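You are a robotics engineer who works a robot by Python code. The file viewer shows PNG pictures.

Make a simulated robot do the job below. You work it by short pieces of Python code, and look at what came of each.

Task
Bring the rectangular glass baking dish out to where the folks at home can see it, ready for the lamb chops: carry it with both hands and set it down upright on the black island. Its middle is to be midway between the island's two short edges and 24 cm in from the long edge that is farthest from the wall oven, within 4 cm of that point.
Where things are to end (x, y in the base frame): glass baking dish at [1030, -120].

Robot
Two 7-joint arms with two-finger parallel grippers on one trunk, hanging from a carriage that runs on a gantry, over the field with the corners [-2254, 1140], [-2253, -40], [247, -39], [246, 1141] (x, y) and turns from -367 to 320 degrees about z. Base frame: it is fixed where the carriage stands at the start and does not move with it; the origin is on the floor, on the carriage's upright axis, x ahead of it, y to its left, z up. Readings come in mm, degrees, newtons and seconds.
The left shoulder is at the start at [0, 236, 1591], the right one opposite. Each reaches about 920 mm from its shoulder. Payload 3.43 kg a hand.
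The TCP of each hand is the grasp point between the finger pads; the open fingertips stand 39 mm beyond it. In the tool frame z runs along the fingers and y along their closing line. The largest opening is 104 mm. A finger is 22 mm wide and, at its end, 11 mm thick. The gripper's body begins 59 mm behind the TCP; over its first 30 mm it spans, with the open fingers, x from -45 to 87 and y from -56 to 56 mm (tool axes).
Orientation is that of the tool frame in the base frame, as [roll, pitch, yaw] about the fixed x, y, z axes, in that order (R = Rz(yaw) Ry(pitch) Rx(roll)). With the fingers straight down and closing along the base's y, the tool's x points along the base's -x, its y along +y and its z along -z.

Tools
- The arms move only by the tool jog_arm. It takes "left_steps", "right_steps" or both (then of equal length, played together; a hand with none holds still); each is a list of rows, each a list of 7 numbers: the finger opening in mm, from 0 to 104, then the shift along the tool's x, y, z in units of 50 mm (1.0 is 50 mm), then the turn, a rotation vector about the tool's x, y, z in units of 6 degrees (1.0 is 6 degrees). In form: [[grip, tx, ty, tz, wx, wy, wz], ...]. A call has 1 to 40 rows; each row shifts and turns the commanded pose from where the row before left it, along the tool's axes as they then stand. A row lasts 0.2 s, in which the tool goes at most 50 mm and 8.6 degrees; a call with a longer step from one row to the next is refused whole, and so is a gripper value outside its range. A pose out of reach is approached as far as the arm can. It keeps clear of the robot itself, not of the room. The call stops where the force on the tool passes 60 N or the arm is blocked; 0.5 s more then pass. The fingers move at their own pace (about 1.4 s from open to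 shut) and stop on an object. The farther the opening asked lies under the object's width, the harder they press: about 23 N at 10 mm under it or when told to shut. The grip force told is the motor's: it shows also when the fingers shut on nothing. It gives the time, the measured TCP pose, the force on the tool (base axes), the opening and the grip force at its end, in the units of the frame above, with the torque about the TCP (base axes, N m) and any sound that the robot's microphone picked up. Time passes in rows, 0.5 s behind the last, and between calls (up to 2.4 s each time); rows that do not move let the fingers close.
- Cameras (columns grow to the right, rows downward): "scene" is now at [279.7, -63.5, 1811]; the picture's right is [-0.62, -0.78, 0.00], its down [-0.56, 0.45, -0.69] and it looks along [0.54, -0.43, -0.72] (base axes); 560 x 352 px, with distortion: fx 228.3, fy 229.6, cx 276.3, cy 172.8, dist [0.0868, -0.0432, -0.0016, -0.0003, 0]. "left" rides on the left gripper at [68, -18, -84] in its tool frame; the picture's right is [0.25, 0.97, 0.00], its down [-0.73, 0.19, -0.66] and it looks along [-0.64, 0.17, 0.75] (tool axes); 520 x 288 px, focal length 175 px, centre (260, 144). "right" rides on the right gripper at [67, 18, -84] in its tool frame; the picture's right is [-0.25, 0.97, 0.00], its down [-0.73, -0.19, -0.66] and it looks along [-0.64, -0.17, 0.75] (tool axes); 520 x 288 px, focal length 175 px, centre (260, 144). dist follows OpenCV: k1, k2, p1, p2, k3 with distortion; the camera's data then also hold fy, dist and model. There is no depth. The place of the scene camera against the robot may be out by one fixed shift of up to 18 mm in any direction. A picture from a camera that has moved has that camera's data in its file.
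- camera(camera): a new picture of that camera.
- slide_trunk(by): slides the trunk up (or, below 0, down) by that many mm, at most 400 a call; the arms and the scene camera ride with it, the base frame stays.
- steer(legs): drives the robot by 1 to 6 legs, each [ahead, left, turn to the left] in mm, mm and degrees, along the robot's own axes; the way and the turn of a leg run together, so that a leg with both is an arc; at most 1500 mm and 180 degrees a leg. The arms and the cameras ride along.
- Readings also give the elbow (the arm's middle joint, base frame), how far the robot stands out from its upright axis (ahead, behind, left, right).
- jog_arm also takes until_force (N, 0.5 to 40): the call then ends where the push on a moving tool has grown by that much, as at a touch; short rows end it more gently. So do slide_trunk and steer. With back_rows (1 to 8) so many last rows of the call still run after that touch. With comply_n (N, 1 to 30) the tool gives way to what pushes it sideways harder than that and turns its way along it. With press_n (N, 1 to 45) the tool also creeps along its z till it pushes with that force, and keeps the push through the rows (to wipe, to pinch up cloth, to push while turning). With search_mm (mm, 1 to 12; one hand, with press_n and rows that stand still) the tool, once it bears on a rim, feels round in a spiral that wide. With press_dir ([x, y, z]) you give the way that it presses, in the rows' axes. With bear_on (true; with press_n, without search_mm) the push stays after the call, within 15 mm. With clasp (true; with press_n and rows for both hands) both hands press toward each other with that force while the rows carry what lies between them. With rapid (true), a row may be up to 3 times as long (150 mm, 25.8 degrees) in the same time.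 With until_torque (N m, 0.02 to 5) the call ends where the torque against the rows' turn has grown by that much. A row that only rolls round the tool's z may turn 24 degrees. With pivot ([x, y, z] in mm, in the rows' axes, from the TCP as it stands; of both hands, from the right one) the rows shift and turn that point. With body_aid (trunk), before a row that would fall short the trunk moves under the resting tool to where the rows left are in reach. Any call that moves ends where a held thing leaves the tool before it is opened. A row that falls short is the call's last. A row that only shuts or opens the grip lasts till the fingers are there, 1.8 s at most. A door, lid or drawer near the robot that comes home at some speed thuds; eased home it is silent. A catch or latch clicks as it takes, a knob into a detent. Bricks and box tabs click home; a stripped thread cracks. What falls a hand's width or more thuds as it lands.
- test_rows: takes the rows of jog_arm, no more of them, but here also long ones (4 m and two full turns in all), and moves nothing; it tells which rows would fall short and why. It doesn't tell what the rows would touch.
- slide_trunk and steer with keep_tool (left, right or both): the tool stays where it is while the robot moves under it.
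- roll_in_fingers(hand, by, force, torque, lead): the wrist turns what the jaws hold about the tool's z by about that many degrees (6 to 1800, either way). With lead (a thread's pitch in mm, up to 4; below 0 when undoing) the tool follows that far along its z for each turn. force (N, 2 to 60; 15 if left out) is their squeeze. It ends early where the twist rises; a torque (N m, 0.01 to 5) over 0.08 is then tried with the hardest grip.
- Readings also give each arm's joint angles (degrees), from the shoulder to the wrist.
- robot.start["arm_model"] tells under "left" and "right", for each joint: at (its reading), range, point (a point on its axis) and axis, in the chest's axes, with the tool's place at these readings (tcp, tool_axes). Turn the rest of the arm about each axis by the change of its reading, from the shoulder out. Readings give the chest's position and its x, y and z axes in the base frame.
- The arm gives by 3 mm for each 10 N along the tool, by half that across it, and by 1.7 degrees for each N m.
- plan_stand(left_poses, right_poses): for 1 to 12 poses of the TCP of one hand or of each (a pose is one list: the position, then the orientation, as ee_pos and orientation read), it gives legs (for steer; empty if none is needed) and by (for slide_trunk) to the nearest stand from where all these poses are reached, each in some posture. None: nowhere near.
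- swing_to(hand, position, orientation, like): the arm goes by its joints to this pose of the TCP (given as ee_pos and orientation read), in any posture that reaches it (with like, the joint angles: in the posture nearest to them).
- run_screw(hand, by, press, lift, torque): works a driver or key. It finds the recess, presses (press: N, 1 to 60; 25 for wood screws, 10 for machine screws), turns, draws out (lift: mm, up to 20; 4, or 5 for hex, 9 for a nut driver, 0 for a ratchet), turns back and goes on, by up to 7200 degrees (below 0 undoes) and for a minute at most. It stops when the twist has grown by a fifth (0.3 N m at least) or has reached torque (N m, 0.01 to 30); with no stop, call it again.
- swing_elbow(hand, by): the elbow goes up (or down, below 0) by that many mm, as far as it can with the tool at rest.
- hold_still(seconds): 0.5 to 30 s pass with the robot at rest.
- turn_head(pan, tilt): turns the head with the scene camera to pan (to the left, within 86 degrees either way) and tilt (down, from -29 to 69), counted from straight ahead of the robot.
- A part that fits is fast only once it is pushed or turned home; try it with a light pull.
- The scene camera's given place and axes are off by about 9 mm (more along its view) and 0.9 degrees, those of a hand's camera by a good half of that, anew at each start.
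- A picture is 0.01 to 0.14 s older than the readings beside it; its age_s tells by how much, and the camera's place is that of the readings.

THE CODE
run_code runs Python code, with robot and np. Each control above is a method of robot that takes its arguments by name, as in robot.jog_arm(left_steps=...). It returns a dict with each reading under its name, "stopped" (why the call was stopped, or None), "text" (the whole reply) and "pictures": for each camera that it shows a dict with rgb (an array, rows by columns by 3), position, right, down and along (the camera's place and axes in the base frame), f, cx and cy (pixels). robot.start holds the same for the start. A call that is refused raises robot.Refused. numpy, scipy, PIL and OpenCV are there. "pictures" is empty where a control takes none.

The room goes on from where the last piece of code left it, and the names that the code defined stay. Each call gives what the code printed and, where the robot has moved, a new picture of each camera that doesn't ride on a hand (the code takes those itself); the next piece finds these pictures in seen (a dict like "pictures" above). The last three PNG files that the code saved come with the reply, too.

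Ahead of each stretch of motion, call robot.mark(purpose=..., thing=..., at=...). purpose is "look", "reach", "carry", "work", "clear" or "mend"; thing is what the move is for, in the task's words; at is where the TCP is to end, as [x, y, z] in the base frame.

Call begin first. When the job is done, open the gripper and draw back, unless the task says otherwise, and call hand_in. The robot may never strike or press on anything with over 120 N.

Request:
begin()

```text
The code runs in /workdir/runs/start0.
clock: 0.0
left_ee_pos: [550.4, 19.0, 1257.5]
left_orientation: [180.0, 0.0, -180.0]
left_force: [-1.0, 0.1, -0.3]
left_moment: [0.01, 0.0, -0.04]
left_grip_width: 104.1
left_grip_force: 0.1
left_joint angles: [-21.6, 42.4, -8.9, 79.8, 118.6, 149.5, 140.1]
left_elbow: [214.7, 151.7, 1355.7]
right_ee_pos: [505.3, -418.9, 1258.3]
right_orientation: [180.0, -0.1, 179.9]
right_force: [0.1, -0.2, 0.4]
right_moment: [0.01, -0.02, -0.03]
right_grip_width: 104.0
right_grip_force: 0.0
right_joint angles: [19.9, 24.3, 9.1, 84.6, 105.8, 163.9, 85.9]
right_elbow: [178.2, -300.3, 1329.0]
trunk travel left (down, up): [-604.0, 36.0]
robot x, y, heading: [3.3, -0.4, -0.0]
stands out: [612.0, 98.0, 328.0, 485.0]
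chest position: [0.1, 0.6, 1589.8]
chest axes: [[1.0, 0.0, 0.0], [0.0, 1.0, 0.0], [0.0, 0.0, 1.0]]
head pan, tilt: [-38.5, 46.1]
at 0 s; pictures: scene
```

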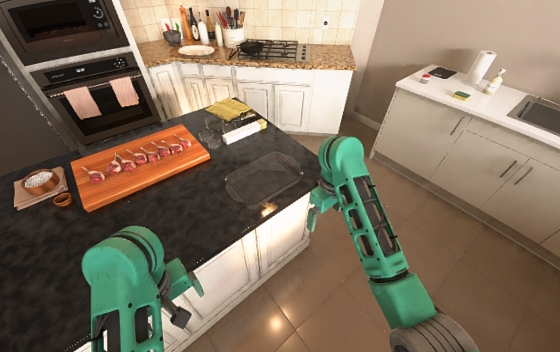

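```python
from PIL import Image
import cv2
print(robot.start.keys())
p=robot.start['pictures']['scene']
print({k:v for k,v in p.items() if k!='rgb'})
print(robot.start['arm_model'])
def save(p,name,s=3,box=None):
    im=Image.fromarray(p['rgb'] if isinstance(p,dict) else p)
    if box: im=im.crop(box)
    im.resize((int(im.width*s),int(im.height*s)),Image.BICUBIC).save(name)
save(p,'a.png',3)
l=robot.camera(camera='left');r=robot.camera(camera='right')
save(l['pictures']['left'],'l.png',2);save(r['pictures']['right'],'r.png',2)
print(l['text'])
```

```text
dict_keys(['stopped', 'text', 'clock', 'left_ee_pos', 'left_orientation', 'left_force', 'left_moment', 'left_grip_width', 'left_grip_force', 'left_joint angles', 'left_elbow', 'right_ee_pos', 'right_orientation', 'right_force', 'right_moment', 'right_grip_width', 'right_grip_force', 'right_joint angles', 'right_elbow', 'trunk travel left (down, up)', 'robot x, y, heading', 'stands out', 'chest position', 'chest axes', 'head pan, tilt', 'pictures', 'arm_model'])
{'position': array([ 279.7,  -63.5, 1811. ]), 'right': array([-0.623 , -0.7822,  0.    ]), 'down': array([-0.5635,  0.4488, -0.6935]), 'along': array([ 0.5425, -0.4321, -0.7204]), 'f': 228.3, 'cx': 276.3, 'cy': 172.8, 'fy': 229.6, 'dist': array([ 0.0868, -0.0432, -0.0016, -0.0003,  0.    ]), 'model': 'radial', 'age_s': 0.036}
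{'left': {'at': [-21.55, 42.44, -8.89, 79.77, 118.58, 149.51, 140.13], 'range': [[-107.0, 107.0], [-66.0, 124.0], [-26.0, 95.0], [2.0, 147.0], [-164.0, 164.0], [-164.0, 164.0], [-172.0, 172.0]], 'point': [[0.0, 235.9, 102.8], [0.0, 235.9, 0.0], [101.5, 195.8, -119.3], [213.7, 151.5, -233.3], [330.4, 105.4, -220.1], [549.2, 19.0, -118.7], [549.2, 19.0, -188.7]], 'axis': [[0.0, 0.0, 1.0], [-0.3673, -0.9301, 0.0], [-0.3673, -0.9301, 0.0], [-0.3673, -0.9301, 0.0], [-0.8541, 0.3373, -0.396], [-0.5551, 0.6646, 0.5002], [0.0, 0.0, 1.0]], 'slides': [False, False, False, False, False, False, False], 'tcp': [549.2, 19.0, -333.1], 'tool_axes': [[-1.0, 0.0001, 0.0], [0.0001, 1.0, 0.0001], [0.0, 0.0, -1.0]]}, 'right': {'at': [19.93, 24.32, 9.09, 84.62, 105.82, 163.86, 85.89], 'range': [[-107.0, 107.0], [-66.0, 124.0], [-26.0, 95.0], [2.0, 147.0], [-164.0, 164.0], [-164.0, 164.0], [-172.0, 172.0]], 'point': [[0.0, -235.9, 102.8], [0.0, -235.9, 0.0], [62.6, -258.6, -147.3], [175.8, -299.6, -261.6], [292.4, -341.9, -238.1], [504.9, -418.9, -117.7], [504.9, -418.9, -187.7]], 'axis': [[0.0, 0.0, -1.0], [-0.3408, -0.9401, 0.0], [-0.3408, -0.9401, 0.0], [-0.3408, -0.9401, 0.0], [0.8298, -0.3008, 0.4701], [0.8637, -0.0621, -0.5003], [-0.0001, -0.0001, -1.0]], 'slides': [False, False, False, False, False, False, False], 'tcp': [504.8, -419.0, -332.2], 'tool_axes': [[-1.0, 0.0, 0.0001], [0.0, 1.0, -0.0001], [-0.0001, -0.0001, -1.0]]}}
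taken
at 0 s; pictures: a.png, l.png, r.png
```

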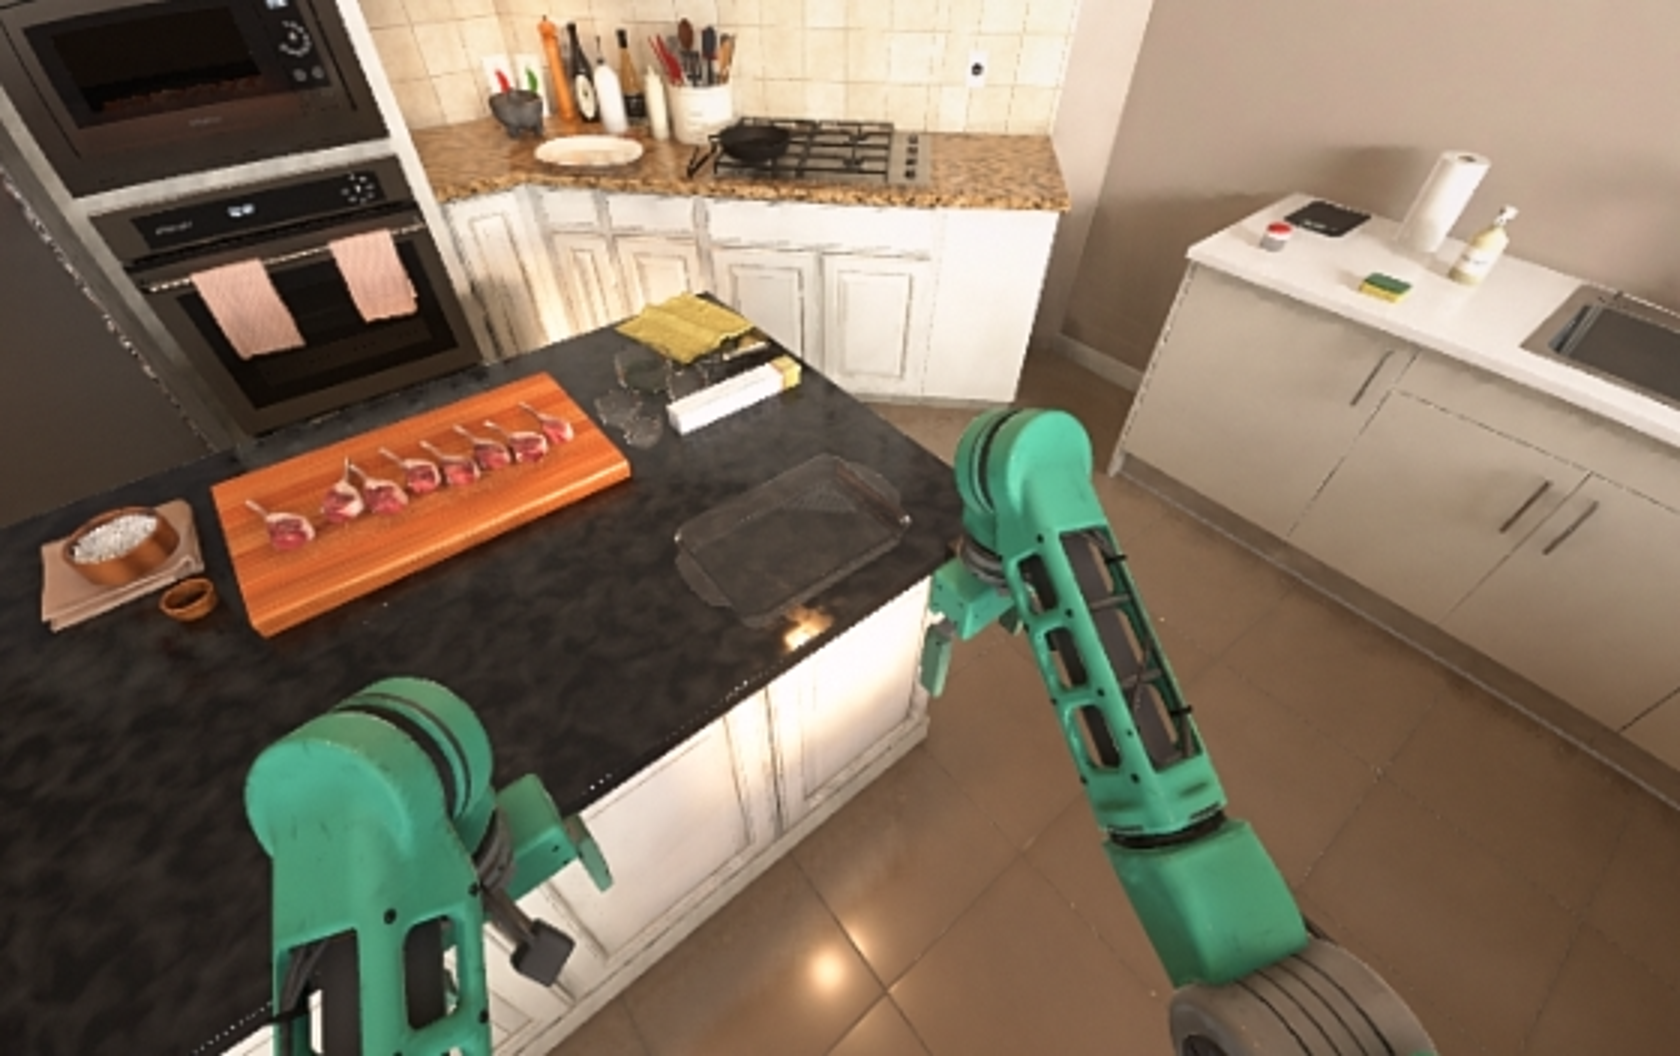

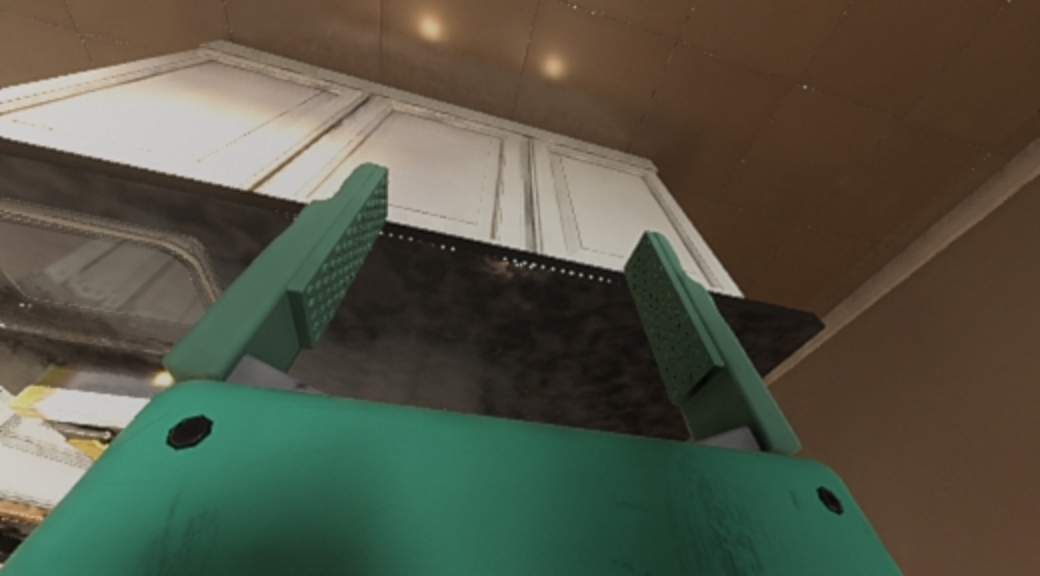

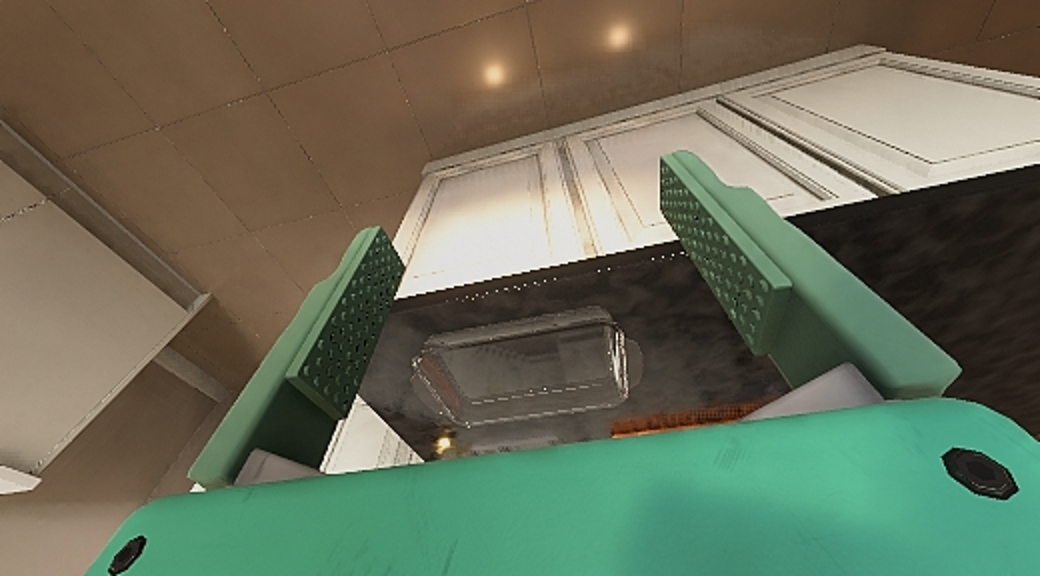

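```python
S0=p;L0=l['pictures']['left'];R0=r['pictures']['right']
for c in (L0,R0): print({k:v for k,v in c.items() if k!='rgb'})
def K(c): return np.array([[c['f'],0,c['cx']],[0,c.get('fy',c['f']),c['cy']],[0,0,1.]])
def D(c): return np.array(c.get('dist',np.zeros(5)),float)
def Rm(c): return np.array([c['right'],c['down'],c['along']],float)
def ray(c,u,v):
    x=cv2.undistortPoints(np.array([[[u,v]]],float),K(c),D(c))[0,0]
    d=Rm(c).T@np.array([x[0],x[1],1]);return d/np.linalg.norm(d)
def onz(c,u,v,z):
    d=ray(c,u,v);o=np.array(c['position']);return o+d*(z-o[2])/d[2]
def proj(c,P):
    P=np.atleast_2d(np.array(P,float));Q=(P-np.array(c['position']))@Rm(c).T
    return cv2.projectPoints(Q,np.zeros(3),np.zeros(3),K(c),D(c))[0][:,0]
def tri(obs):
    A=np.zeros((3,3));b=np.zeros(3)
    for c,u,v in obs:
        d=ray(c,u,v);M=np.eye(3)-np.outer(d,d);A+=M;b+=M@np.array(c['position'])
    P=np.linalg.solve(A,b)
    return P,[np.round(proj(c,P)[0]-[u,v],1) for c,u,v in obs]
def crop(c,box,s,name,gamma=1.0,pts=None,grid=10):
    from PIL import ImageDraw
    a=(255*(c['rgb']/255.)**gamma).astype(np.uint8)
    im=Image.fromarray(a).crop(box);im=im.resize((im.width*s,im.height*s),Image.BICUBIC)
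    d=ImageDraw.Draw(im)
    for x in range((box[0]//grid+1)*grid,box[2],grid):
        X=(x+.5-box[0])*s;d.line([X,0,X,8],fill='yellow');d.text((X+2,8),str(x),fill='yellow')
    for y in range((box[1]//grid+1)*grid,box[3],grid):
        Y=(y+.5-box[1])*s;d.line([0,Y,8,Y],fill='yellow');d.text((10,Y-5),str(y),fill='yellow')
    if pts is not None:
        for col,pp in pts:
            for u,v in pp:
                X=(u+.5-box[0])*s;Y=(v+.5-box[1])*s;d.ellipse([X-1.5,Y-1.5,X+1.5,Y+1.5],fill=col)
    im.save(name)
crop(S0,(205,135,330,230),10,'a.png',0.7)
crop(R0,(190,130,340,240),8,'r.png',0.7)
crop(L0,(0,60,140,200),8,'l.png',0.7)
```

```text
{'position': array([ 483.6,    1.6, 1341.8]), 'right': array([-2.538e-01,  9.673e-01,  5.000e-04]), 'down': array([0.7283, 0.1907, 0.6582]), 'along': array([ 0.6366,  0.1674, -0.7528]), 'f': 175.0, 'cx': 260.0, 'cy': 144.0, 'age_s': 0.029}
{'position': array([ 436.7, -400.9, 1342.2]), 'right': array([2.523e-01, 9.676e-01, 1.000e-04]), 'down': array([ 0.7289, -0.1901,  0.6577]), 'along': array([ 0.6364, -0.1659, -0.7533]), 'f': 175.0, 'cx': 260.0, 'cy': 144.0, 'age_s': 0.031}
at 0 s; pictures: a.png, r.png, l.png
```

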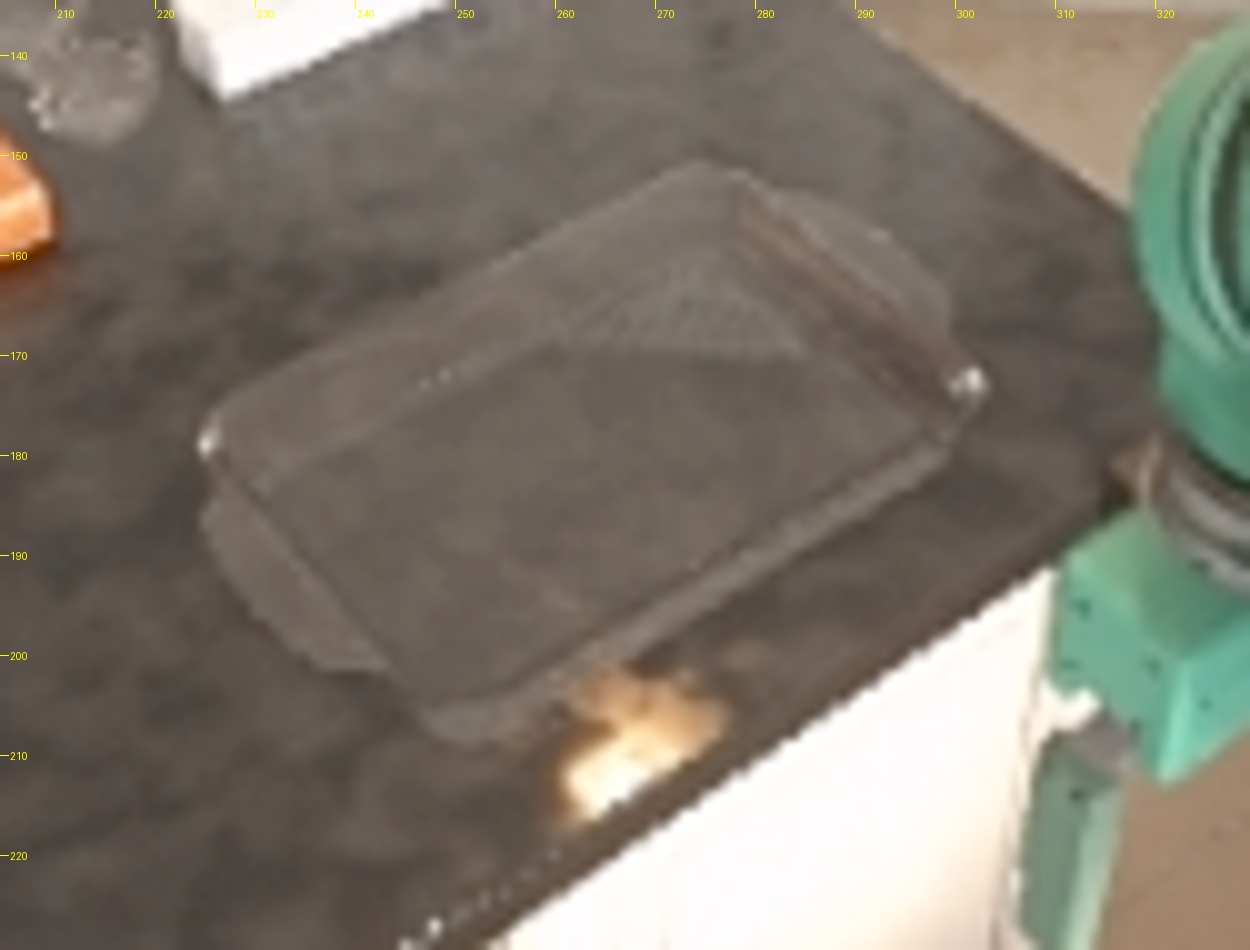

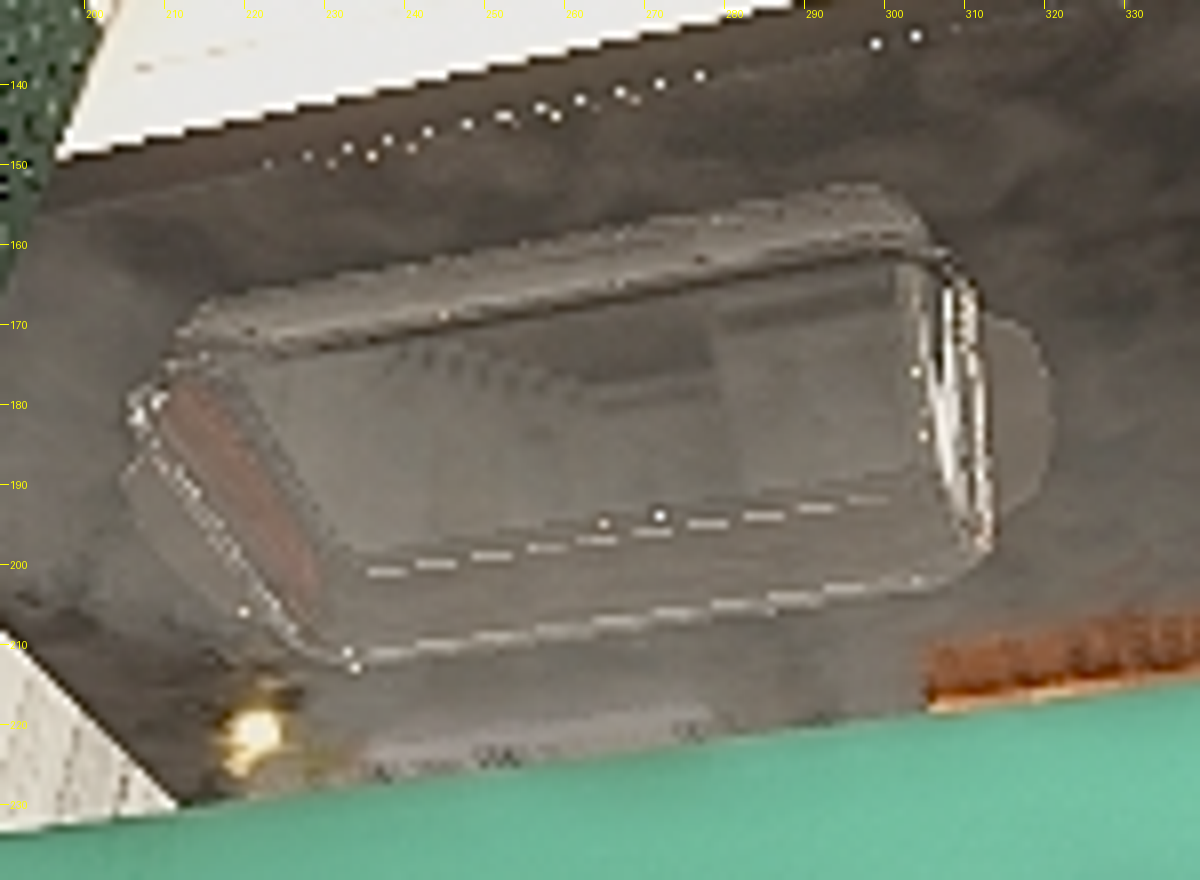

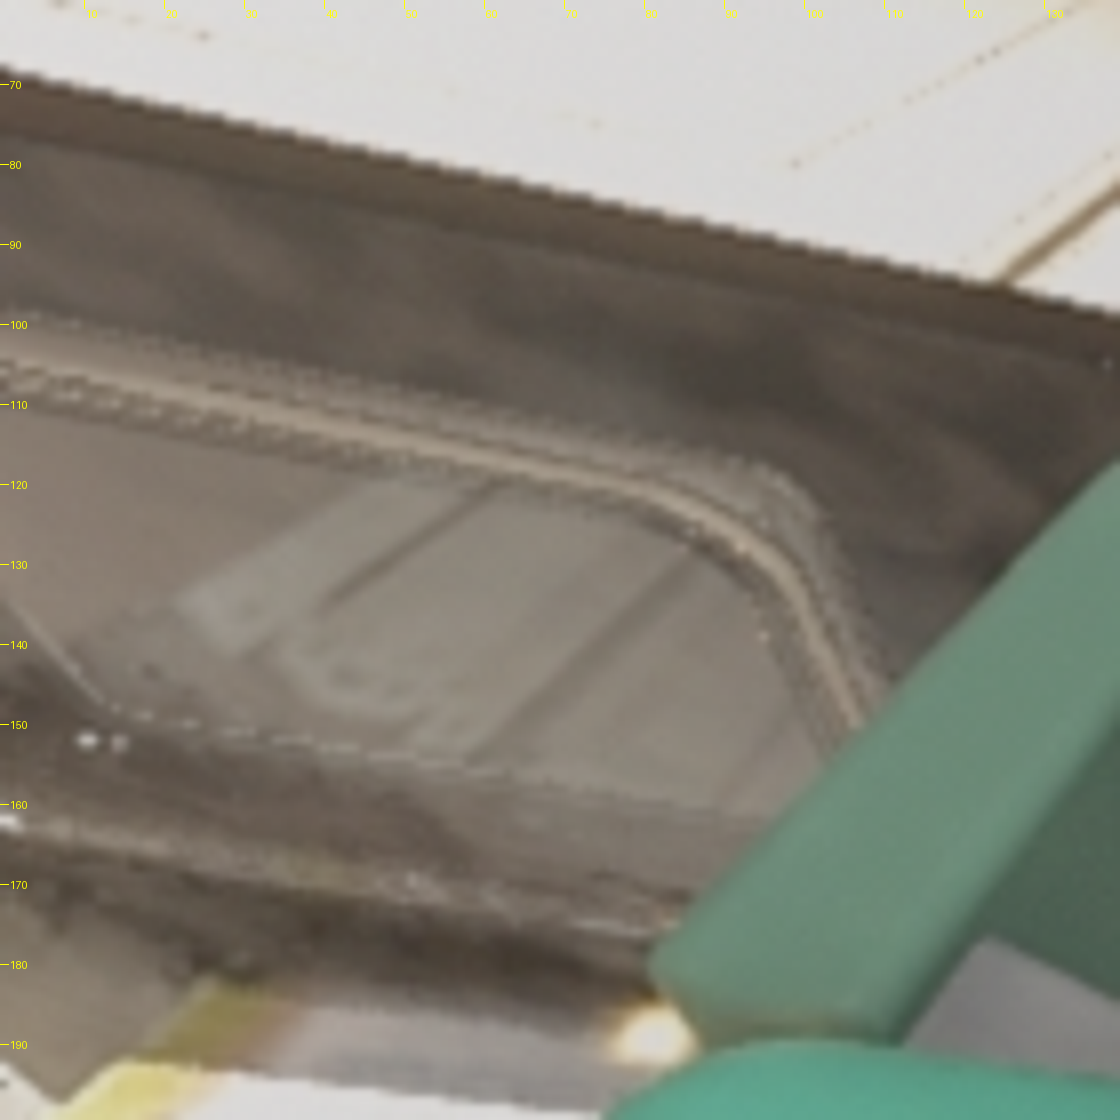

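```python
for a,b in [((226.5,183),(314,193.5)),((243,201.5),(312,168.5)),((281,153.5),(225,209)),((299.5,168.5),(207.5,186)),((210,158.5),(304.5,211))]:
    print(tri([(S0,*a),(R0,*b)]))
for z in (860,880,900,920,940):
    print(z,'scene edge',onz(S0,248,227,z).round(),onz(S0,200,261,z).round(),onz(S0,80,342,z).round(),'R',onz(R0,233,148,z).round(),onz(R0,304,134,z).round(),'L',onz(L0,200,118,z).round(),onz(L0,300,139,z).round())
```

```text
(array([1016.64801835, -343.01200886,  975.22217889]), [array([ 0.7, -2.2]), array([ 1.7, -2.6])])
(array([ 870.63270379, -342.88644064,  978.47157159]), [array([ 0.4, -2.4]), array([ 1.6, -3.1])])
(array([ 976.08490073, -661.01302551, 1016.38876401]), [array([ 1.6, -1.5]), array([ 3. , -1.8])])
(array([ 828.91128029, -657.81778228, 1020.63088095]), [array([ 1.7, -1.4]), array([ 3.5, -1.7])])
(array([1319.881717  , -389.61657048,  885.24935767]), [array([ 0.4, -1. ]), array([ 0.7, -1. ])])
860 scene edge [ 804. -311.  860.] [797. -69. 860.] [795. 354. 860.] R [ 838. -610.  860.] [ 838. -347.  860.] L [ 832. -107.  860.] [832. 241. 860.]
880 scene edge [ 793. -306.  880.] [786. -69. 880.] [784. 345. 880.] R [ 821. -601.  880.] [ 821. -349.  880.] L [ 818. -103.  880.] [817. 231. 880.]
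900 scene edge [ 782. -301.  900.] [775. -69. 900.] [773. 337. 900.] R [ 805. -592.  900.] [ 805. -352.  900.] L [803. -98. 900.] [803. 221. 900.]
920 scene edge [ 771. -296.  920.] [764. -69. 920.] [762. 328. 920.] R [ 788. -584.  920.] [ 788. -354.  920.] L [789. -94. 920.] [789. 211. 920.]
940 scene edge [ 760. -290.  940.] [753. -69. 940.] [752. 319. 940.] R [ 771. -575.  940.] [ 771. -356.  940.] L [774. -89. 940.] [774. 201. 940.]
at 0 s; pictures: none, as the robot has not moved
```

```python
np.set_printoptions(suppress=True,precision=1,linewidth=160)
from scipy.spatial.transform import Rotation as Rot
for z in (960,970,980):
    print(z)
    for n,uv in dict(hLfar=(314,193.5),hLnear=(312,168.5),hLtip=(321.3,182),hRfar=(225,209),hRnear=(207.5,186),hRtip=(211,200),far1=(240,210.7),far2=(300,202.7),near1=(225,172),near2=(295,159.7),endL=(312.5,182),endR=(216,197)).items():
        print('  R',n,onz(R0,*uv,z))
    for n,uv in dict(near1=(10,106),near2=(75,120),far1=(10,164),far2=(75,175),endL=(105,146)).items():
        print('  L',n,onz(L0,*uv,z))
    for n,uv in dict(hLfar=(226.5,183),hLnear=(243,201.5),hLtip=(229,195.5),hRfar=(281,153.5),hRnear=(299.5,168.5),hRtip=(293,158),far1=(230,173.3),far2=(270,152)).items():
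        print('  S',n,onz(S0,*uv,z))
print('base',onz(R0,220,166,920),onz(R0,295,153,920),onz(L0,10,100,920),onz(L0,90,116.5,920),onz(R0,238,201,925),onz(R0,298,192,925),onz(L0,20,149.5,925),onz(L0,70,156.5,925))
# pad corners in tool frame
def tool(res,h): return np.array(res[h+'_ee_pos']),Rot.from_euler('xyz',res[h+'_orientation'],degrees=True).as_matrix()
P,R=tool(robot.start,'right')
for uv,y in [((330,78),52),((337,76),52),((389,145),52),((379,177),52),((190,113),-52),((202,132),-52),((149,189),-52),((172,208),-52)]:
    o=R.T@(R0['position']-P);d=R.T@ray(R0,*uv);print(uv,o+d*(y-o[1])/d[1])
```

```text
960
  R hLfar [1056.9 -347.7  960. ]
  R hLnear [ 906.9 -346.   960. ]
  R hLtip [ 989.6 -318.4  960. ]
  R hRfar [1079.9 -723.8  960. ]
  R hRnear [ 908.9 -723.   960. ]
  R hRtip [ 999.2 -751.3  960. ]
  R far1 [1109.9 -666.2  960. ]
  R far2 [1110.1 -407.   960. ]
  R near1 [ 851.  -630.8  960. ]
  R near2 [ 850.8 -395.1  960. ]
  R endL [ 981.6 -348.9  960. ]
  R endR [ 984.1 -722.8  960. ]
  L near1 [ 841.8 -533.3  960. ]
  L near2 [ 847.9 -397.3  960. ]
  L far1 [1092.9 -669.7  960. ]
  L far2 [1103.6 -490.9  960. ]
  L endL [ 928.9 -350.2  960. ]
  S hLfar [1019.3 -338.   960. ]
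  S hLnear [ 873.3 -340.2  960. ]
  S hLtip [ 943.8 -307.9  960. ]
  S hRfar [1021.3 -687.9  960. ]
  S hRnear [ 868.9 -688.9  960. ]
  S hRtip [ 951.2 -716.   960. ]
  S far1 [1066.1 -385.3  960. ]
  S far2 [1069.9 -647.3  960. ]
970
  R hLfar [1040.7 -349.1  970. ]
  R hLnear [ 894.6 -347.4  970. ]
  R hLtip [ 975.1 -320.6  970. ]
  R hRfar [1063.1 -715.3  970. ]
  R hRnear [ 896.5 -714.5  970. ]
  R hRtip [ 984.5 -742.1  970. ]
  R far1 [1092.3 -659.3  970. ]
  R far2 [1092.5 -406.8  970. ]
  R near1 [ 840.2 -624.8  970. ]
  R near2 [ 840.  -395.2  970. ]
  R endL [ 967.4 -350.2  970. ]
  R endR [ 969.8 -714.4  970. ]
  L near1 [ 832.4 -519.3  970. ]
  L near2 [ 838.4 -386.8  970. ]
  L far1 [1076.9 -652.1  970. ]
  L far2 [1087.3 -478.   970. ]
  L endL [ 917.2 -341.   970. ]
  S hLfar [1010.7 -334.8  970. ]
  S hLnear [ 866.3 -337.   970. ]
  S hLtip [ 936. -305.  970.]
  S hRfar [1012.5 -680.6  970. ]
  S hRnear [ 862.  -681.6  970. ]
  S hRtip [ 943.4 -708.4  970. ]
  S far1 [1056.8 -381.6  970. ]
  S far2 [1060.6 -640.4  970. ]
980
  R hLfar [1024.4 -350.5  980. ]
  R hLnear [ 882.3 -348.9  980. ]
  R hLtip [ 960.6 -322.7  980. ]
  R hRfar [1046.3 -706.9  980. ]
  R hRnear [ 884.2 -706.1  980. ]
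  R hRtip [ 969.8 -732.9  980. ]
  R far1 [1074.7 -652.3  980. ]
  R far2 [1074.9 -406.7  980. ]
  R near1 [ 829.3 -618.8  980. ]
  R near2 [ 829.1 -395.4  980. ]
  R endL [ 953.1 -351.6  980. ]
  R endR [ 955.5 -706.   980. ]
  L near1 [ 823.  -505.3  980. ]
  L near2 [ 828.9 -376.4  980. ]
  L far1 [1061.  -634.6  980. ]
  L far2 [1071.1 -465.1  980. ]
  L endL [ 905.6 -331.8  980. ]
  S hLfar [1002.  -331.6  980. ]
  S hLnear [ 859.4 -333.7  980. ]
  S hLtip [ 928.2 -302.2  980. ]
  S hRfar [1003.8 -673.3  980. ]
  S hRnear [ 855.  -674.2  980. ]
  S hRtip [ 935.5 -700.7  980. ]
  S far1 [1047.6 -377.8  980. ]
  S far2 [1051.3 -633.6  980. ]
base [ 858.7 -659.6  920. ] [ 861.8 -390.4  920. ] [ 858.1 -577.8  920. ] [ 862.1 -393.4  920. ] [1088.4 -671.3  925. ] [1085.7 -406.7  925. ] [1056.7 -654.3  925. ] [1052.6 -511.3  925. ]
(330, 78) [14.9 52.  32.5]
(337, 76) [21.3 52.  19. ]
(389, 145) [ 17.3  52.  -37.2]
(379, 177) [ -1.7  52.  -37. ]
(190, 113) [ 13.7 -52.   33.3]
(202, 132) [ -5.9 -52.   34.1]
(149, 189) [ 12.5 -52.  -34.5]
(172, 208) [ -6.7 -52.  -34.2]
at 0 s; pictures: none, as the robot has not moved
```

```python
def frame(z,yh):
    z=np.array(z,float);z/=np.linalg.norm(z);y=np.array(yh,float);y=y-z*(y@z);y/=np.linalg.norm(y);return np.array([np.cross(y,z),y,z]).T
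def eul(R): return Rot.from_matrix(R).as_euler('xyz',degrees=True)
def pose(P,R): return [float(v) for v in list(P)+list(eul(R))]
for d in (880,900,910,918,930,950):
    R=frame([1,0,-0.02],[0,1,0])
    o=robot.plan_stand(left_poses=[pose([247+d,500,1100],R)])
    print(d,o['text'] if o else o)
for x in (900,920,940,960):
  for s in (1,-1):
    RL=frame([.66,-.3,-.69],[0,s,0]);RR=frame([.72,-.05,-.69],[0,s,0])
    o=robot.plan_stand(left_poses=[pose(np.array([x,-338,958])-22*RL[:,2],RL)],right_poses=[pose(np.array([x,-728,958])-22*RR[:,2],RR)])
    print(x,s,o['text'] if o else o)
```

```text
880 legs: [[246.6, 224.9, 0.0], [0.0, 0.0, -30.0]]
by: -400.0
900 legs: [[246.6, 224.9, 0.0], [0.0, 0.0, -30.0]]
by: -500.0
910 legs: [[246.6, 224.9, 0.0], [0.0, 0.0, -60.0]]
by: -300.0
918 legs: [[246.6, 224.9, 0.0], [0.0, 0.0, -60.0]]
by: -300.0
930 legs: [[246.6, 224.9, 0.0], [0.0, 0.0, -60.0]]
by: -300.0
950 legs: [[246.6, 224.9, 0.0], [0.0, 0.0, -60.0]]
by: -400.0
900 1 legs: None
by: None
900 -1 legs: None
by: None
920 1 legs: None
by: None
920 -1 legs: None
by: None
940 1 legs: None
by: None
940 -1 legs: None
by: None
960 1 legs: None
by: None
960 -1 legs: None
by: None
at 0 s; pictures: scene
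```

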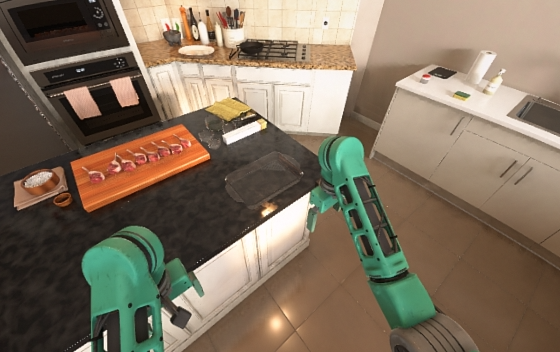

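```python
AM=robot.start['arm_model']
def fk(h,q,full=False):
    m=AM[h];R=np.eye(3);t=np.zeros(3);pts=[]
    for i in range(7):
        a=np.array(m['axis'][i]);a/=np.linalg.norm(a);pt=np.array(m['point'][i])
        pts.append(R@pt+t)
        Ri=Rot.from_rotvec(a*np.radians(q[i]-m['at'][i])).as_matrix()
        t=t+R@(pt-Ri@pt);R=R@Ri
    P=R@np.array(m['tcp'])+t;T=R@np.array(m['tool_axes']).T
    return (P,T,np.array(pts)) if full else (P,T)
def row(P0,R0_,P1,R1,g):
    return [float(g)]+list(R0_.T@(np.array(P1)-P0)/50)+list(Rot.from_matrix(R0_.T@R1).as_rotvec(degrees=True)/6)
P,R=tool(robot.start,'right')
sh=np.array([0,-235.3,1589.8])
for d in (660,680,690,700,705,712,725):
    Rt=frame([.707,0,-.707],[0,1,0]);u=np.array([.86,-.5,-.1]);u/=np.linalg.norm(u)
    Pt=sh+u*d+214.5*Rt[:,2]
    print(d,robot.test_rows(right_steps=[row(P,R,Pt,Rt,104)])['text'])
```

```text
660 right hand would fall short: row 1 (row 1: joint 5 at its end (1 is at the shoulder); short by 68.0 mm and 11.0 degrees; another posture of the arm reaches the last pose; with body_aid the robot looks for a place from which the rows are in reach)
680 right hand would fall short: row 1 (row 1: joint 3, 5 at its end (1 is at the shoulder); short by 76.0 mm and 11.0 degrees; another posture of the arm reaches the last pose; with body_aid the robot looks for a place from which the rows are in reach)
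690 right hand would fall short: row 1 (row 1: joint 5 at its end (1 is at the shoulder); short by 86.0 mm and 12.0 degrees; another posture of the arm reaches the last pose; with body_aid the robot looks for a place from which the rows are in reach)
700 right hand would fall short: row 1 (row 1: joint 5 at its end (1 is at the shoulder); short by 92.0 mm and 13.0 degrees; another posture of the arm reaches the last pose; with body_aid the robot looks for a place from which the rows are in reach)
705 right hand would fall short: row 1 (row 1: joint 3, 5 at its end (1 is at the shoulder); short by 93.0 mm and 13.0 degrees; another posture of the arm reaches the last pose; with body_aid the robot looks for a place from which the rows are in reach)
712 right hand would fall short: row 1 (row 1: joint 5 at its end (1 is at the shoulder); short by 100.0 mm and 14.0 degrees; no clear posture reaches the last pose from here; with body_aid the robot looks for a place from which the rows are in reach)
725 right hand would fall short: row 1 (row 1: joint 5 at its end (1 is at the shoulder); short by 110.0 mm and 15.0 degrees; no clear posture reaches the last pose from here; with body_aid the robot looks for a place from which the rows are in reach)
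at 0 s; pictures: scene
```

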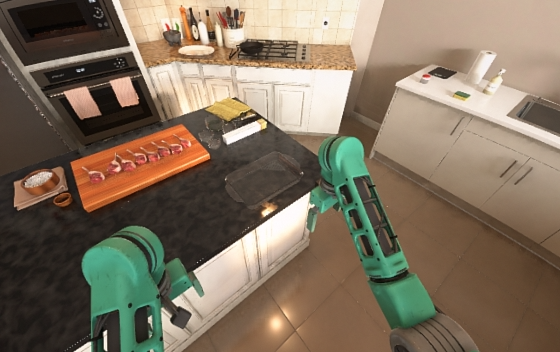

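```python
from scipy.optimize import least_squares
def Rz(h): return Rot.from_euler('z',h,degrees=True).as_matrix()
def ik(h,P,R,chest,head,q0):
    Pc=Rz(head).T@(np.array(P)-np.array(chest));Rc=Rz(head).T@R
    rg=np.array(AM[h]['range'])
    def f(q):
        p_,T=fk(h,q);return np.r_[p_-Pc,Rot.from_matrix(T.T@Rc).as_rotvec(degrees=True)*3,0.01*(q[2]+5)]
    s=least_squares(f,np.clip(q0,rg[:,0]+.1,rg[:,1]-.1),bounds=(rg[:,0],rg[:,1]));return s.x,np.linalg.norm(s.fun[:6])
def ikall(h,P,R,chest,head):
    out=[]
    for q5,q6 in ((130,60),(-130,60),(0,-60),(0,60)):
        for q7 in (-100,100):
            q,e=ik(h,P,R,chest,head,[0,60,-5,60,q5,q6,q7])
            if e<1 and not any(np.abs(q-o)[4:].max()<10 for o in out): out.append(q)
    return out
def ori(t,a,up=True):
    t,a=np.radians([t,a]);z=np.array([np.cos(t)*np.cos(a),-np.cos(t)*np.sin(a),-np.sin(t)])
    y=np.cross(z,[1,0,0]);return frame(z,y if up else -y)
for up in (True,False):
    RL=ori(33,30,up);RR=ori(40,8,up);print('camera up' if up else 'down',RL[:,0],RR[:,0])
    for n,pl,pr,cz in (('swing',[830,-150,1260],[780,-600,1260],1590),('keep',[830,-150,1260],[780,-600,1260],1340),('grasp',[955,-330,974],[950,-724,977],1120),('put',[1015,83,974],[1010,-311,977],1120)):
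        print(n,'L',ikall('left',pl,RL,[247,-39,cz],-3));print(n,'R',ikall('right',pr,RR,[247,-39,cz],-3))
P,R=tool(robot.start,'right')
for uv in [(85,249),(260,227),(475,199)]:
    o=R.T@(R0['position']-P);d=R.T@ray(R0,*uv);print(uv,o+d*(-59-o[2])/d[2])
print('island',onz(L0,412,163,920),onz(R0,190,209,920),onz(R0,211,230,920),'board',onz(R0,305,211,920),onz(R0,360,203,920))
crop(S0,(70,215,220,352),7,'a.png',0.8);crop(S0,(295,130,400,250),8,'b.png',0.8)
```

```text
camera up [0.7 0.4 0.6] [0.7 0.1 0.7]
swing L [array([-28.7,  17.5,  -5. ,  97. , 161.6,  61.5,  32.2]), array([ -28.7,   17.5,   -5. ,   97. ,   14.7,  -61.5, -114.7])]
swing R [array([  35.4,  -19.9,   95. ,   15.2, -164. ,   57.1,  -69.9]), array([ 35.4,  18.5,  -5. ,  99. ,  47.8, -81.3, 160.8])]
keep L [array([-28.7,  39.6,  -5. , 107.3, 146.6, 102.4,  15.9]), array([ -28.7,   39.6,   -5. ,  107.3,   30.4, -102.4, -100.4])]
keep R [array([ 35.4,  42.3,  -5. , 106.8, 161.6, 120.8, -71.1]), array([  35.4,   42.3,   -5. ,  106.8,   64.4, -120.8, -168.4]), array([ 35.4,  -1.5,  90. ,  36.8,  52.3, -96.2, 172. ])]
grasp L [array([-36. ,  72.9,  -5. ,  34.4, 155.3,  53.9,  44.6]), array([ -36. ,   72.9,   -5. ,   34.4,    3.8,  -53.9, -106.9])]
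grasp R [array([  34.7,   99.4,  -14.2,    2. , -162.3,   53.5,  -70. ]), array([ 34.7,  76.7,  -5. ,  31.2,  45.4, -70.1, 153. ])]
put L [array([   0.7,   48.9,   -5. ,   78.1,   48.4,  -83. , -134.3])]
put R [array([ -1.7,  53.2,  -5. ,  74.3, 149.4,  86.6, -31.6]), array([  -1.7,   53.2,   -5. ,   74.3,   19.9,  -86.6, -161.2])]
down [-0.7 -0.4 -0.6] [-0.7 -0.1 -0.7]
swing L [array([ -28.7,   17.5,   -5. ,   97. ,  161.6,   61.5, -147.8]), array([-28.7,  17.5,  -5. ,  97. ,  14.7, -61.5,  65.3])]
swing R [array([  35.4,  -19.9,   95. ,   15.2, -164. ,   57.1,  110.1]), array([ 35.3,  18.5,  -5. ,  99. ,  47.8, -81.3, -19.2])]
keep L [array([ -28.7,   39.6,   -5. ,  107.3,  146.7,  102.4, -164.1]), array([ -28.7,   39.6,   -5. ,  107.3,   30.4, -102.4,   79.6])]
keep R [array([ 35.3,  42.3,  -5. , 106.8, 161.6, 120.8, 109. ]), array([  35.3,   42.3,   -5. ,  106.8,   64.3, -120.8,   11.7])]
grasp L [array([ -36. ,   72.9,   -5. ,   34.5,  155.3,   53.9, -135.4]), array([-36. ,  72.9,  -5. ,  34.4,   3.8, -53.9,  73.1])]
grasp R [array([  34.7,   99.4,  -14.2,    2. , -162.3,   53.5,  110. ]), array([ 34.7,  76.6,  -5. ,  31.3,  45.4, -70.1, -27. ])]
put L [array([  0.7,  48.9,  -5. ,  78.1,  48.4, -83. ,  45.7])]
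put R [array([ -1.7,  53.3,  -5. ,  74.3, 149.4,  86.6, 148.4]), array([ -1.7,  53.3,  -5. ,  74.3,  19.8, -86.6,  18.8])]
(85, 249) [ 11.6 -68.5 -59. ]
(260, 227) [ 13.4   3.5 -59. ]
(475, 199) [ 15.3  61.8 -59. ]
island [790.4 638.6 920. ] [1105.4 -918.1  920. ] [1343.7 -921.4  920. ] board [1262.1 -392.4  920. ] [1252.  -144.4  920. ]
at 0 s; pictures: a.png, b.png
```

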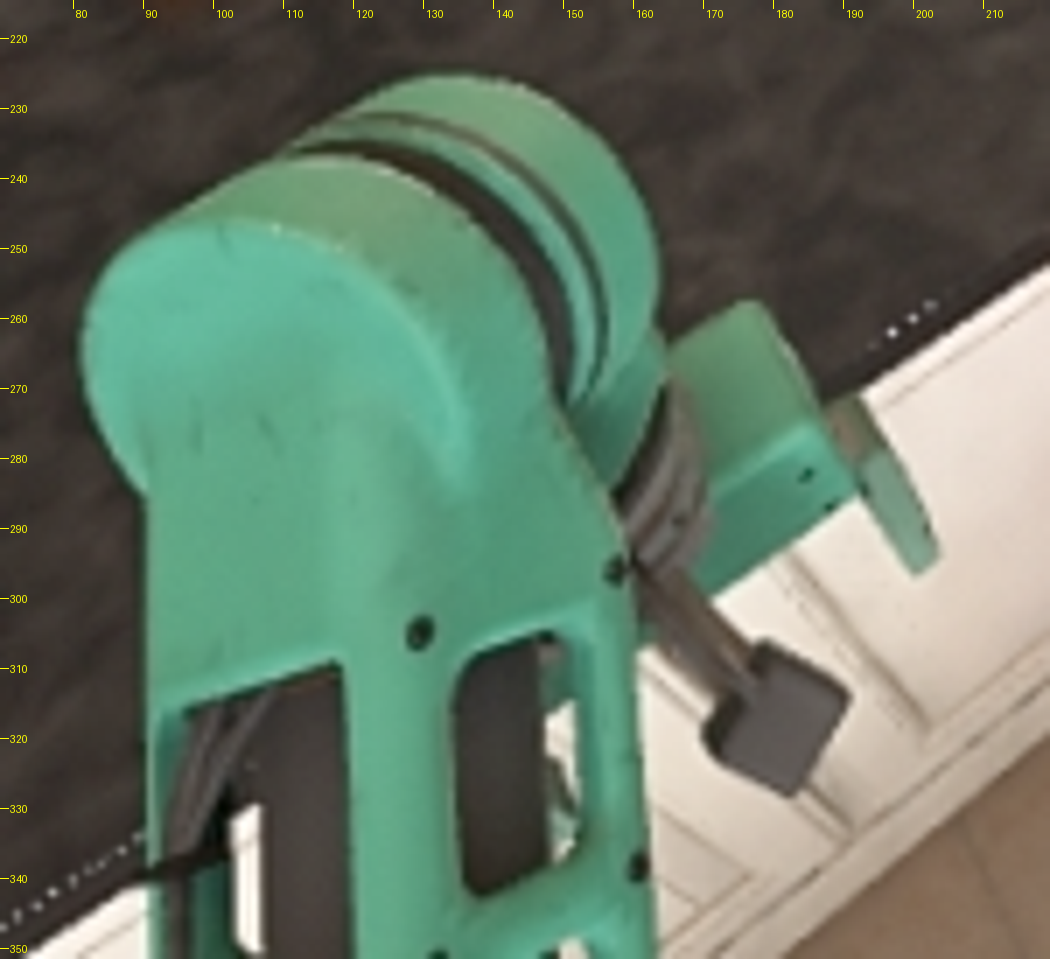

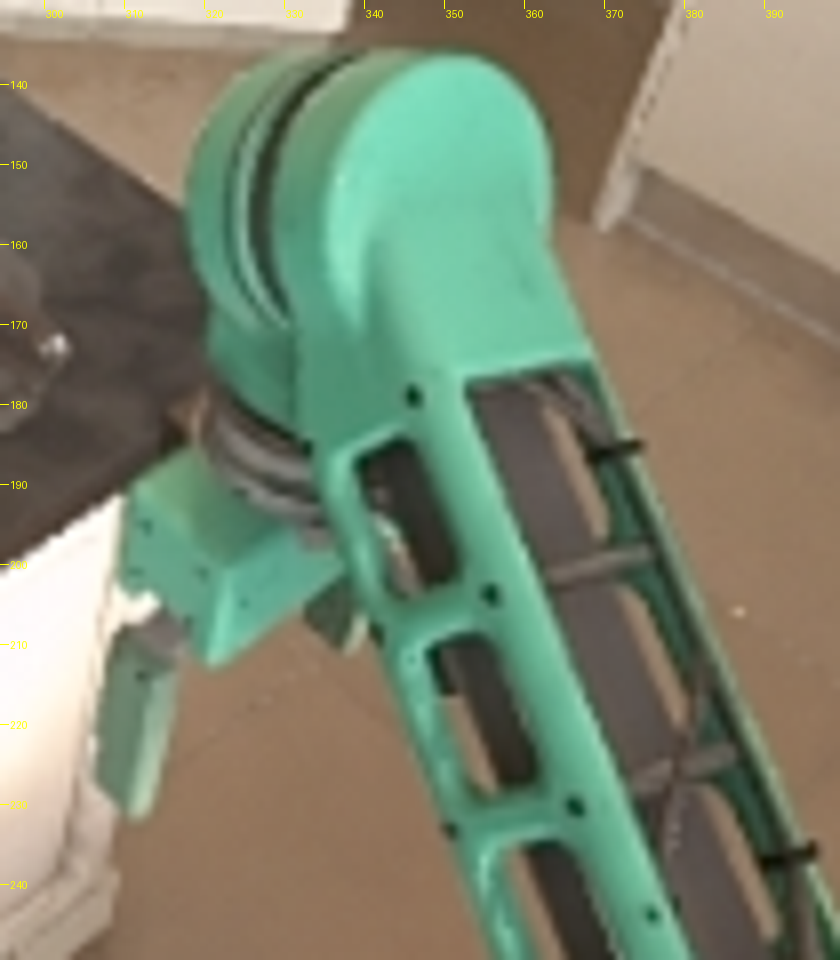

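```python
HEAD=-1.5
RL=ori(33,30);RR=ori(38,6)
ch=np.array([247,-39,1590.])
for h,Pt,Rt,seed in (('left',[850,-220,1300],RL,[0,60,-5,60,10,-60,-110]),('right',[820,-700,1300],RR,[0,60,-5,60,45,-70,150]),('right',[800,-680,1300],ori(35,0),[0,60,-5,60,45,-70,150])):
    q0=np.array(robot.start[h+'_joint angles']);q1,e=ik(h,Pt,Rt,ch,HEAD,seed)
    pts=np.array([Rz(HEAD)@fk(h,q0+(q1-q0)*s)[0]+ch for s in np.linspace(0,1,11)])
    u=(pts[-1]-pts[0]);u/=np.linalg.norm(u);dv=np.linalg.norm(np.cross(pts-pts[0],u),axis=1)
    print(h,q1,round(e,2),dv.max(),pts[:,2].min())
    print('  keep',ik(h,Pt,Rt,ch-[0,0,230],HEAD,q1))
def wd(h,P,R,chest,head):
    s=np.array(chest)+Rz(head)@np.array([0,235.9 if h=='left' else -235.9,0]);return np.linalg.norm(np.array(P)-214.5*R[:,2]-s)
GL=np.array([955,-330,974.]);GR=np.array([950,-724,977.])
for d,cy in (([0,0,0],-39),([0,0,45],-39),([60,413,45],200),([60,413,0],200),([60,413,0],240)):
    c=[247,cy,1110]
    print(d,cy,wd('left',GL+d,RL,c,HEAD),wd('right',GR+d,RR,c,HEAD),ik('left',GL+d,RL,c,HEAD,[0,60,-5,60,10,-60,-110])[0],ik('right',GR+d,RR,c,HEAD,[0,60,-5,60,45,-70,150])[0])
```

```text
left [ -35.    30.    -5.    85.6   10.3  -63.2 -108.6] 0.0 292.18751246689004 1256.592702641206
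  keep (array([-35. ,  49.8,  -5. ,  92. ,  23.5, -96. , -99.7]), np.float64(2.50759641393205e-13))
right [ 43.3  36.2  -5.   78.4  55.1 -80.7 153.9] 0.0 225.92648343102726 1257.5725013228632
  keep (array([  43.3,   35.3,   42. ,   50.8,   61.1, -101.3,  172. ]), np.float64(0.008657245338387971))
right [ 45.1  31.9  -5.   83.7  63.3 -84.3 158.4] 0.0 212.75982921072162 1257.5725013228632
  keep (array([ 45.1,  22.3,  66.9,  34.4,  66.8, -97.6, 172. ]), np.float64(0.009051179490215833))
[0, 0, 0] -39 699.5533176497927 692.072066556471 [ -37.2   76.5   -5.    29.4    3.4  -52.1 -107.5] [ 37.1  73.8  -5.   37.1  49.  -73.  154.7]
[0, 0, 45] -39 699.7671761420343 693.4724869011793 [ -37.2   80.3   -5.    29.1    5.2  -56.2 -107.1] [ 37.1  78.2  -5.   35.9  49.5 -76.5 157.6]
[60, 413, 45] 200 661.0918973984644 655.3948819498536 [ -22.    66.1   -5.    55.7   25.9  -70.7 -120.5] [ 21.7  52.5  38.9  19.7  35.4 -72.2 172. ]
[60, 413, 0] 200 660.8655235635588 653.9129196650734 [ -22.    62.2   -5.    55.8   24.6  -66.  -122.6] [ 21.7  49.6  28.4  33.2  35.4 -72.2 172. ]
[60, 413, 0] 240 677.7705952598591 670.6736254964442 [ -25.1   67.    -5.    47.    20.   -60.9 -121.1] [ 24.8  66.4  -5.   51.   38.7 -74.6 170.1]
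at 0 s; pictures: none, as the robot has not moved
```

```python
robot.mark(purpose='reach',thing='glass baking dish',at=[955,-330,974])
res=robot.steer(legs=[[247.6,-34.8,-2.0]])
print(res['text'])
L1=robot.camera(camera='left')['pictures']['left'];R1=robot.camera(camera='right')['pictures']['right'];S1=robot.camera(camera='scene')['pictures']['scene']
save(L1,'l.png',2);save(R1,'r.png',3);save(S1,'a.png',3)
```

```text
clock: 2.0
left_ee_pos: [795.3, -33.8, 1257.8]
left_orientation: [-179.9, 0.0, 178.1]
left_force: [0.5, 0.4, -0.1]
left_moment: [0.01, 0.02, -0.01]
left_grip_width: 104.1
left_grip_force: 0.0
left_joint angles: [-21.6, 42.4, -8.9, 79.8, 118.6, 149.5, 140.1]
left_elbow: [464.7, 107.7, 1356.6]
right_ee_pos: [735.8, -470.4, 1258.9]
right_orientation: [-180.0, 0.1, 178.1]
right_force: [0.4, 0.5, -0.3]
right_moment: [0.03, 0.01, -0.02]
right_grip_width: 104.0
right_grip_force: 0.1
right_joint angles: [19.9, 24.3, 9.1, 84.6, 105.8, 163.9, 85.9]
right_elbow: [409.7, -338.1, 1329.9]
trunk travel left (down, up): [-604.0, 36.0]
robot x, y, heading: [244.1, -35.7, -1.8]
stands out: [612.0, 98.0, 328.0, 485.0]
chest position: [245.7, -34.0, 1590.4]
chest axes: [[0.9995, -0.0325, 0.0001], [0.0325, 0.9995, 0.0], [-0.0001, 0.0, 1.0]]
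head pan, tilt: [-38.5, 46.1]
at 2 s; pictures: scene, l.png, r.png, a.png
```

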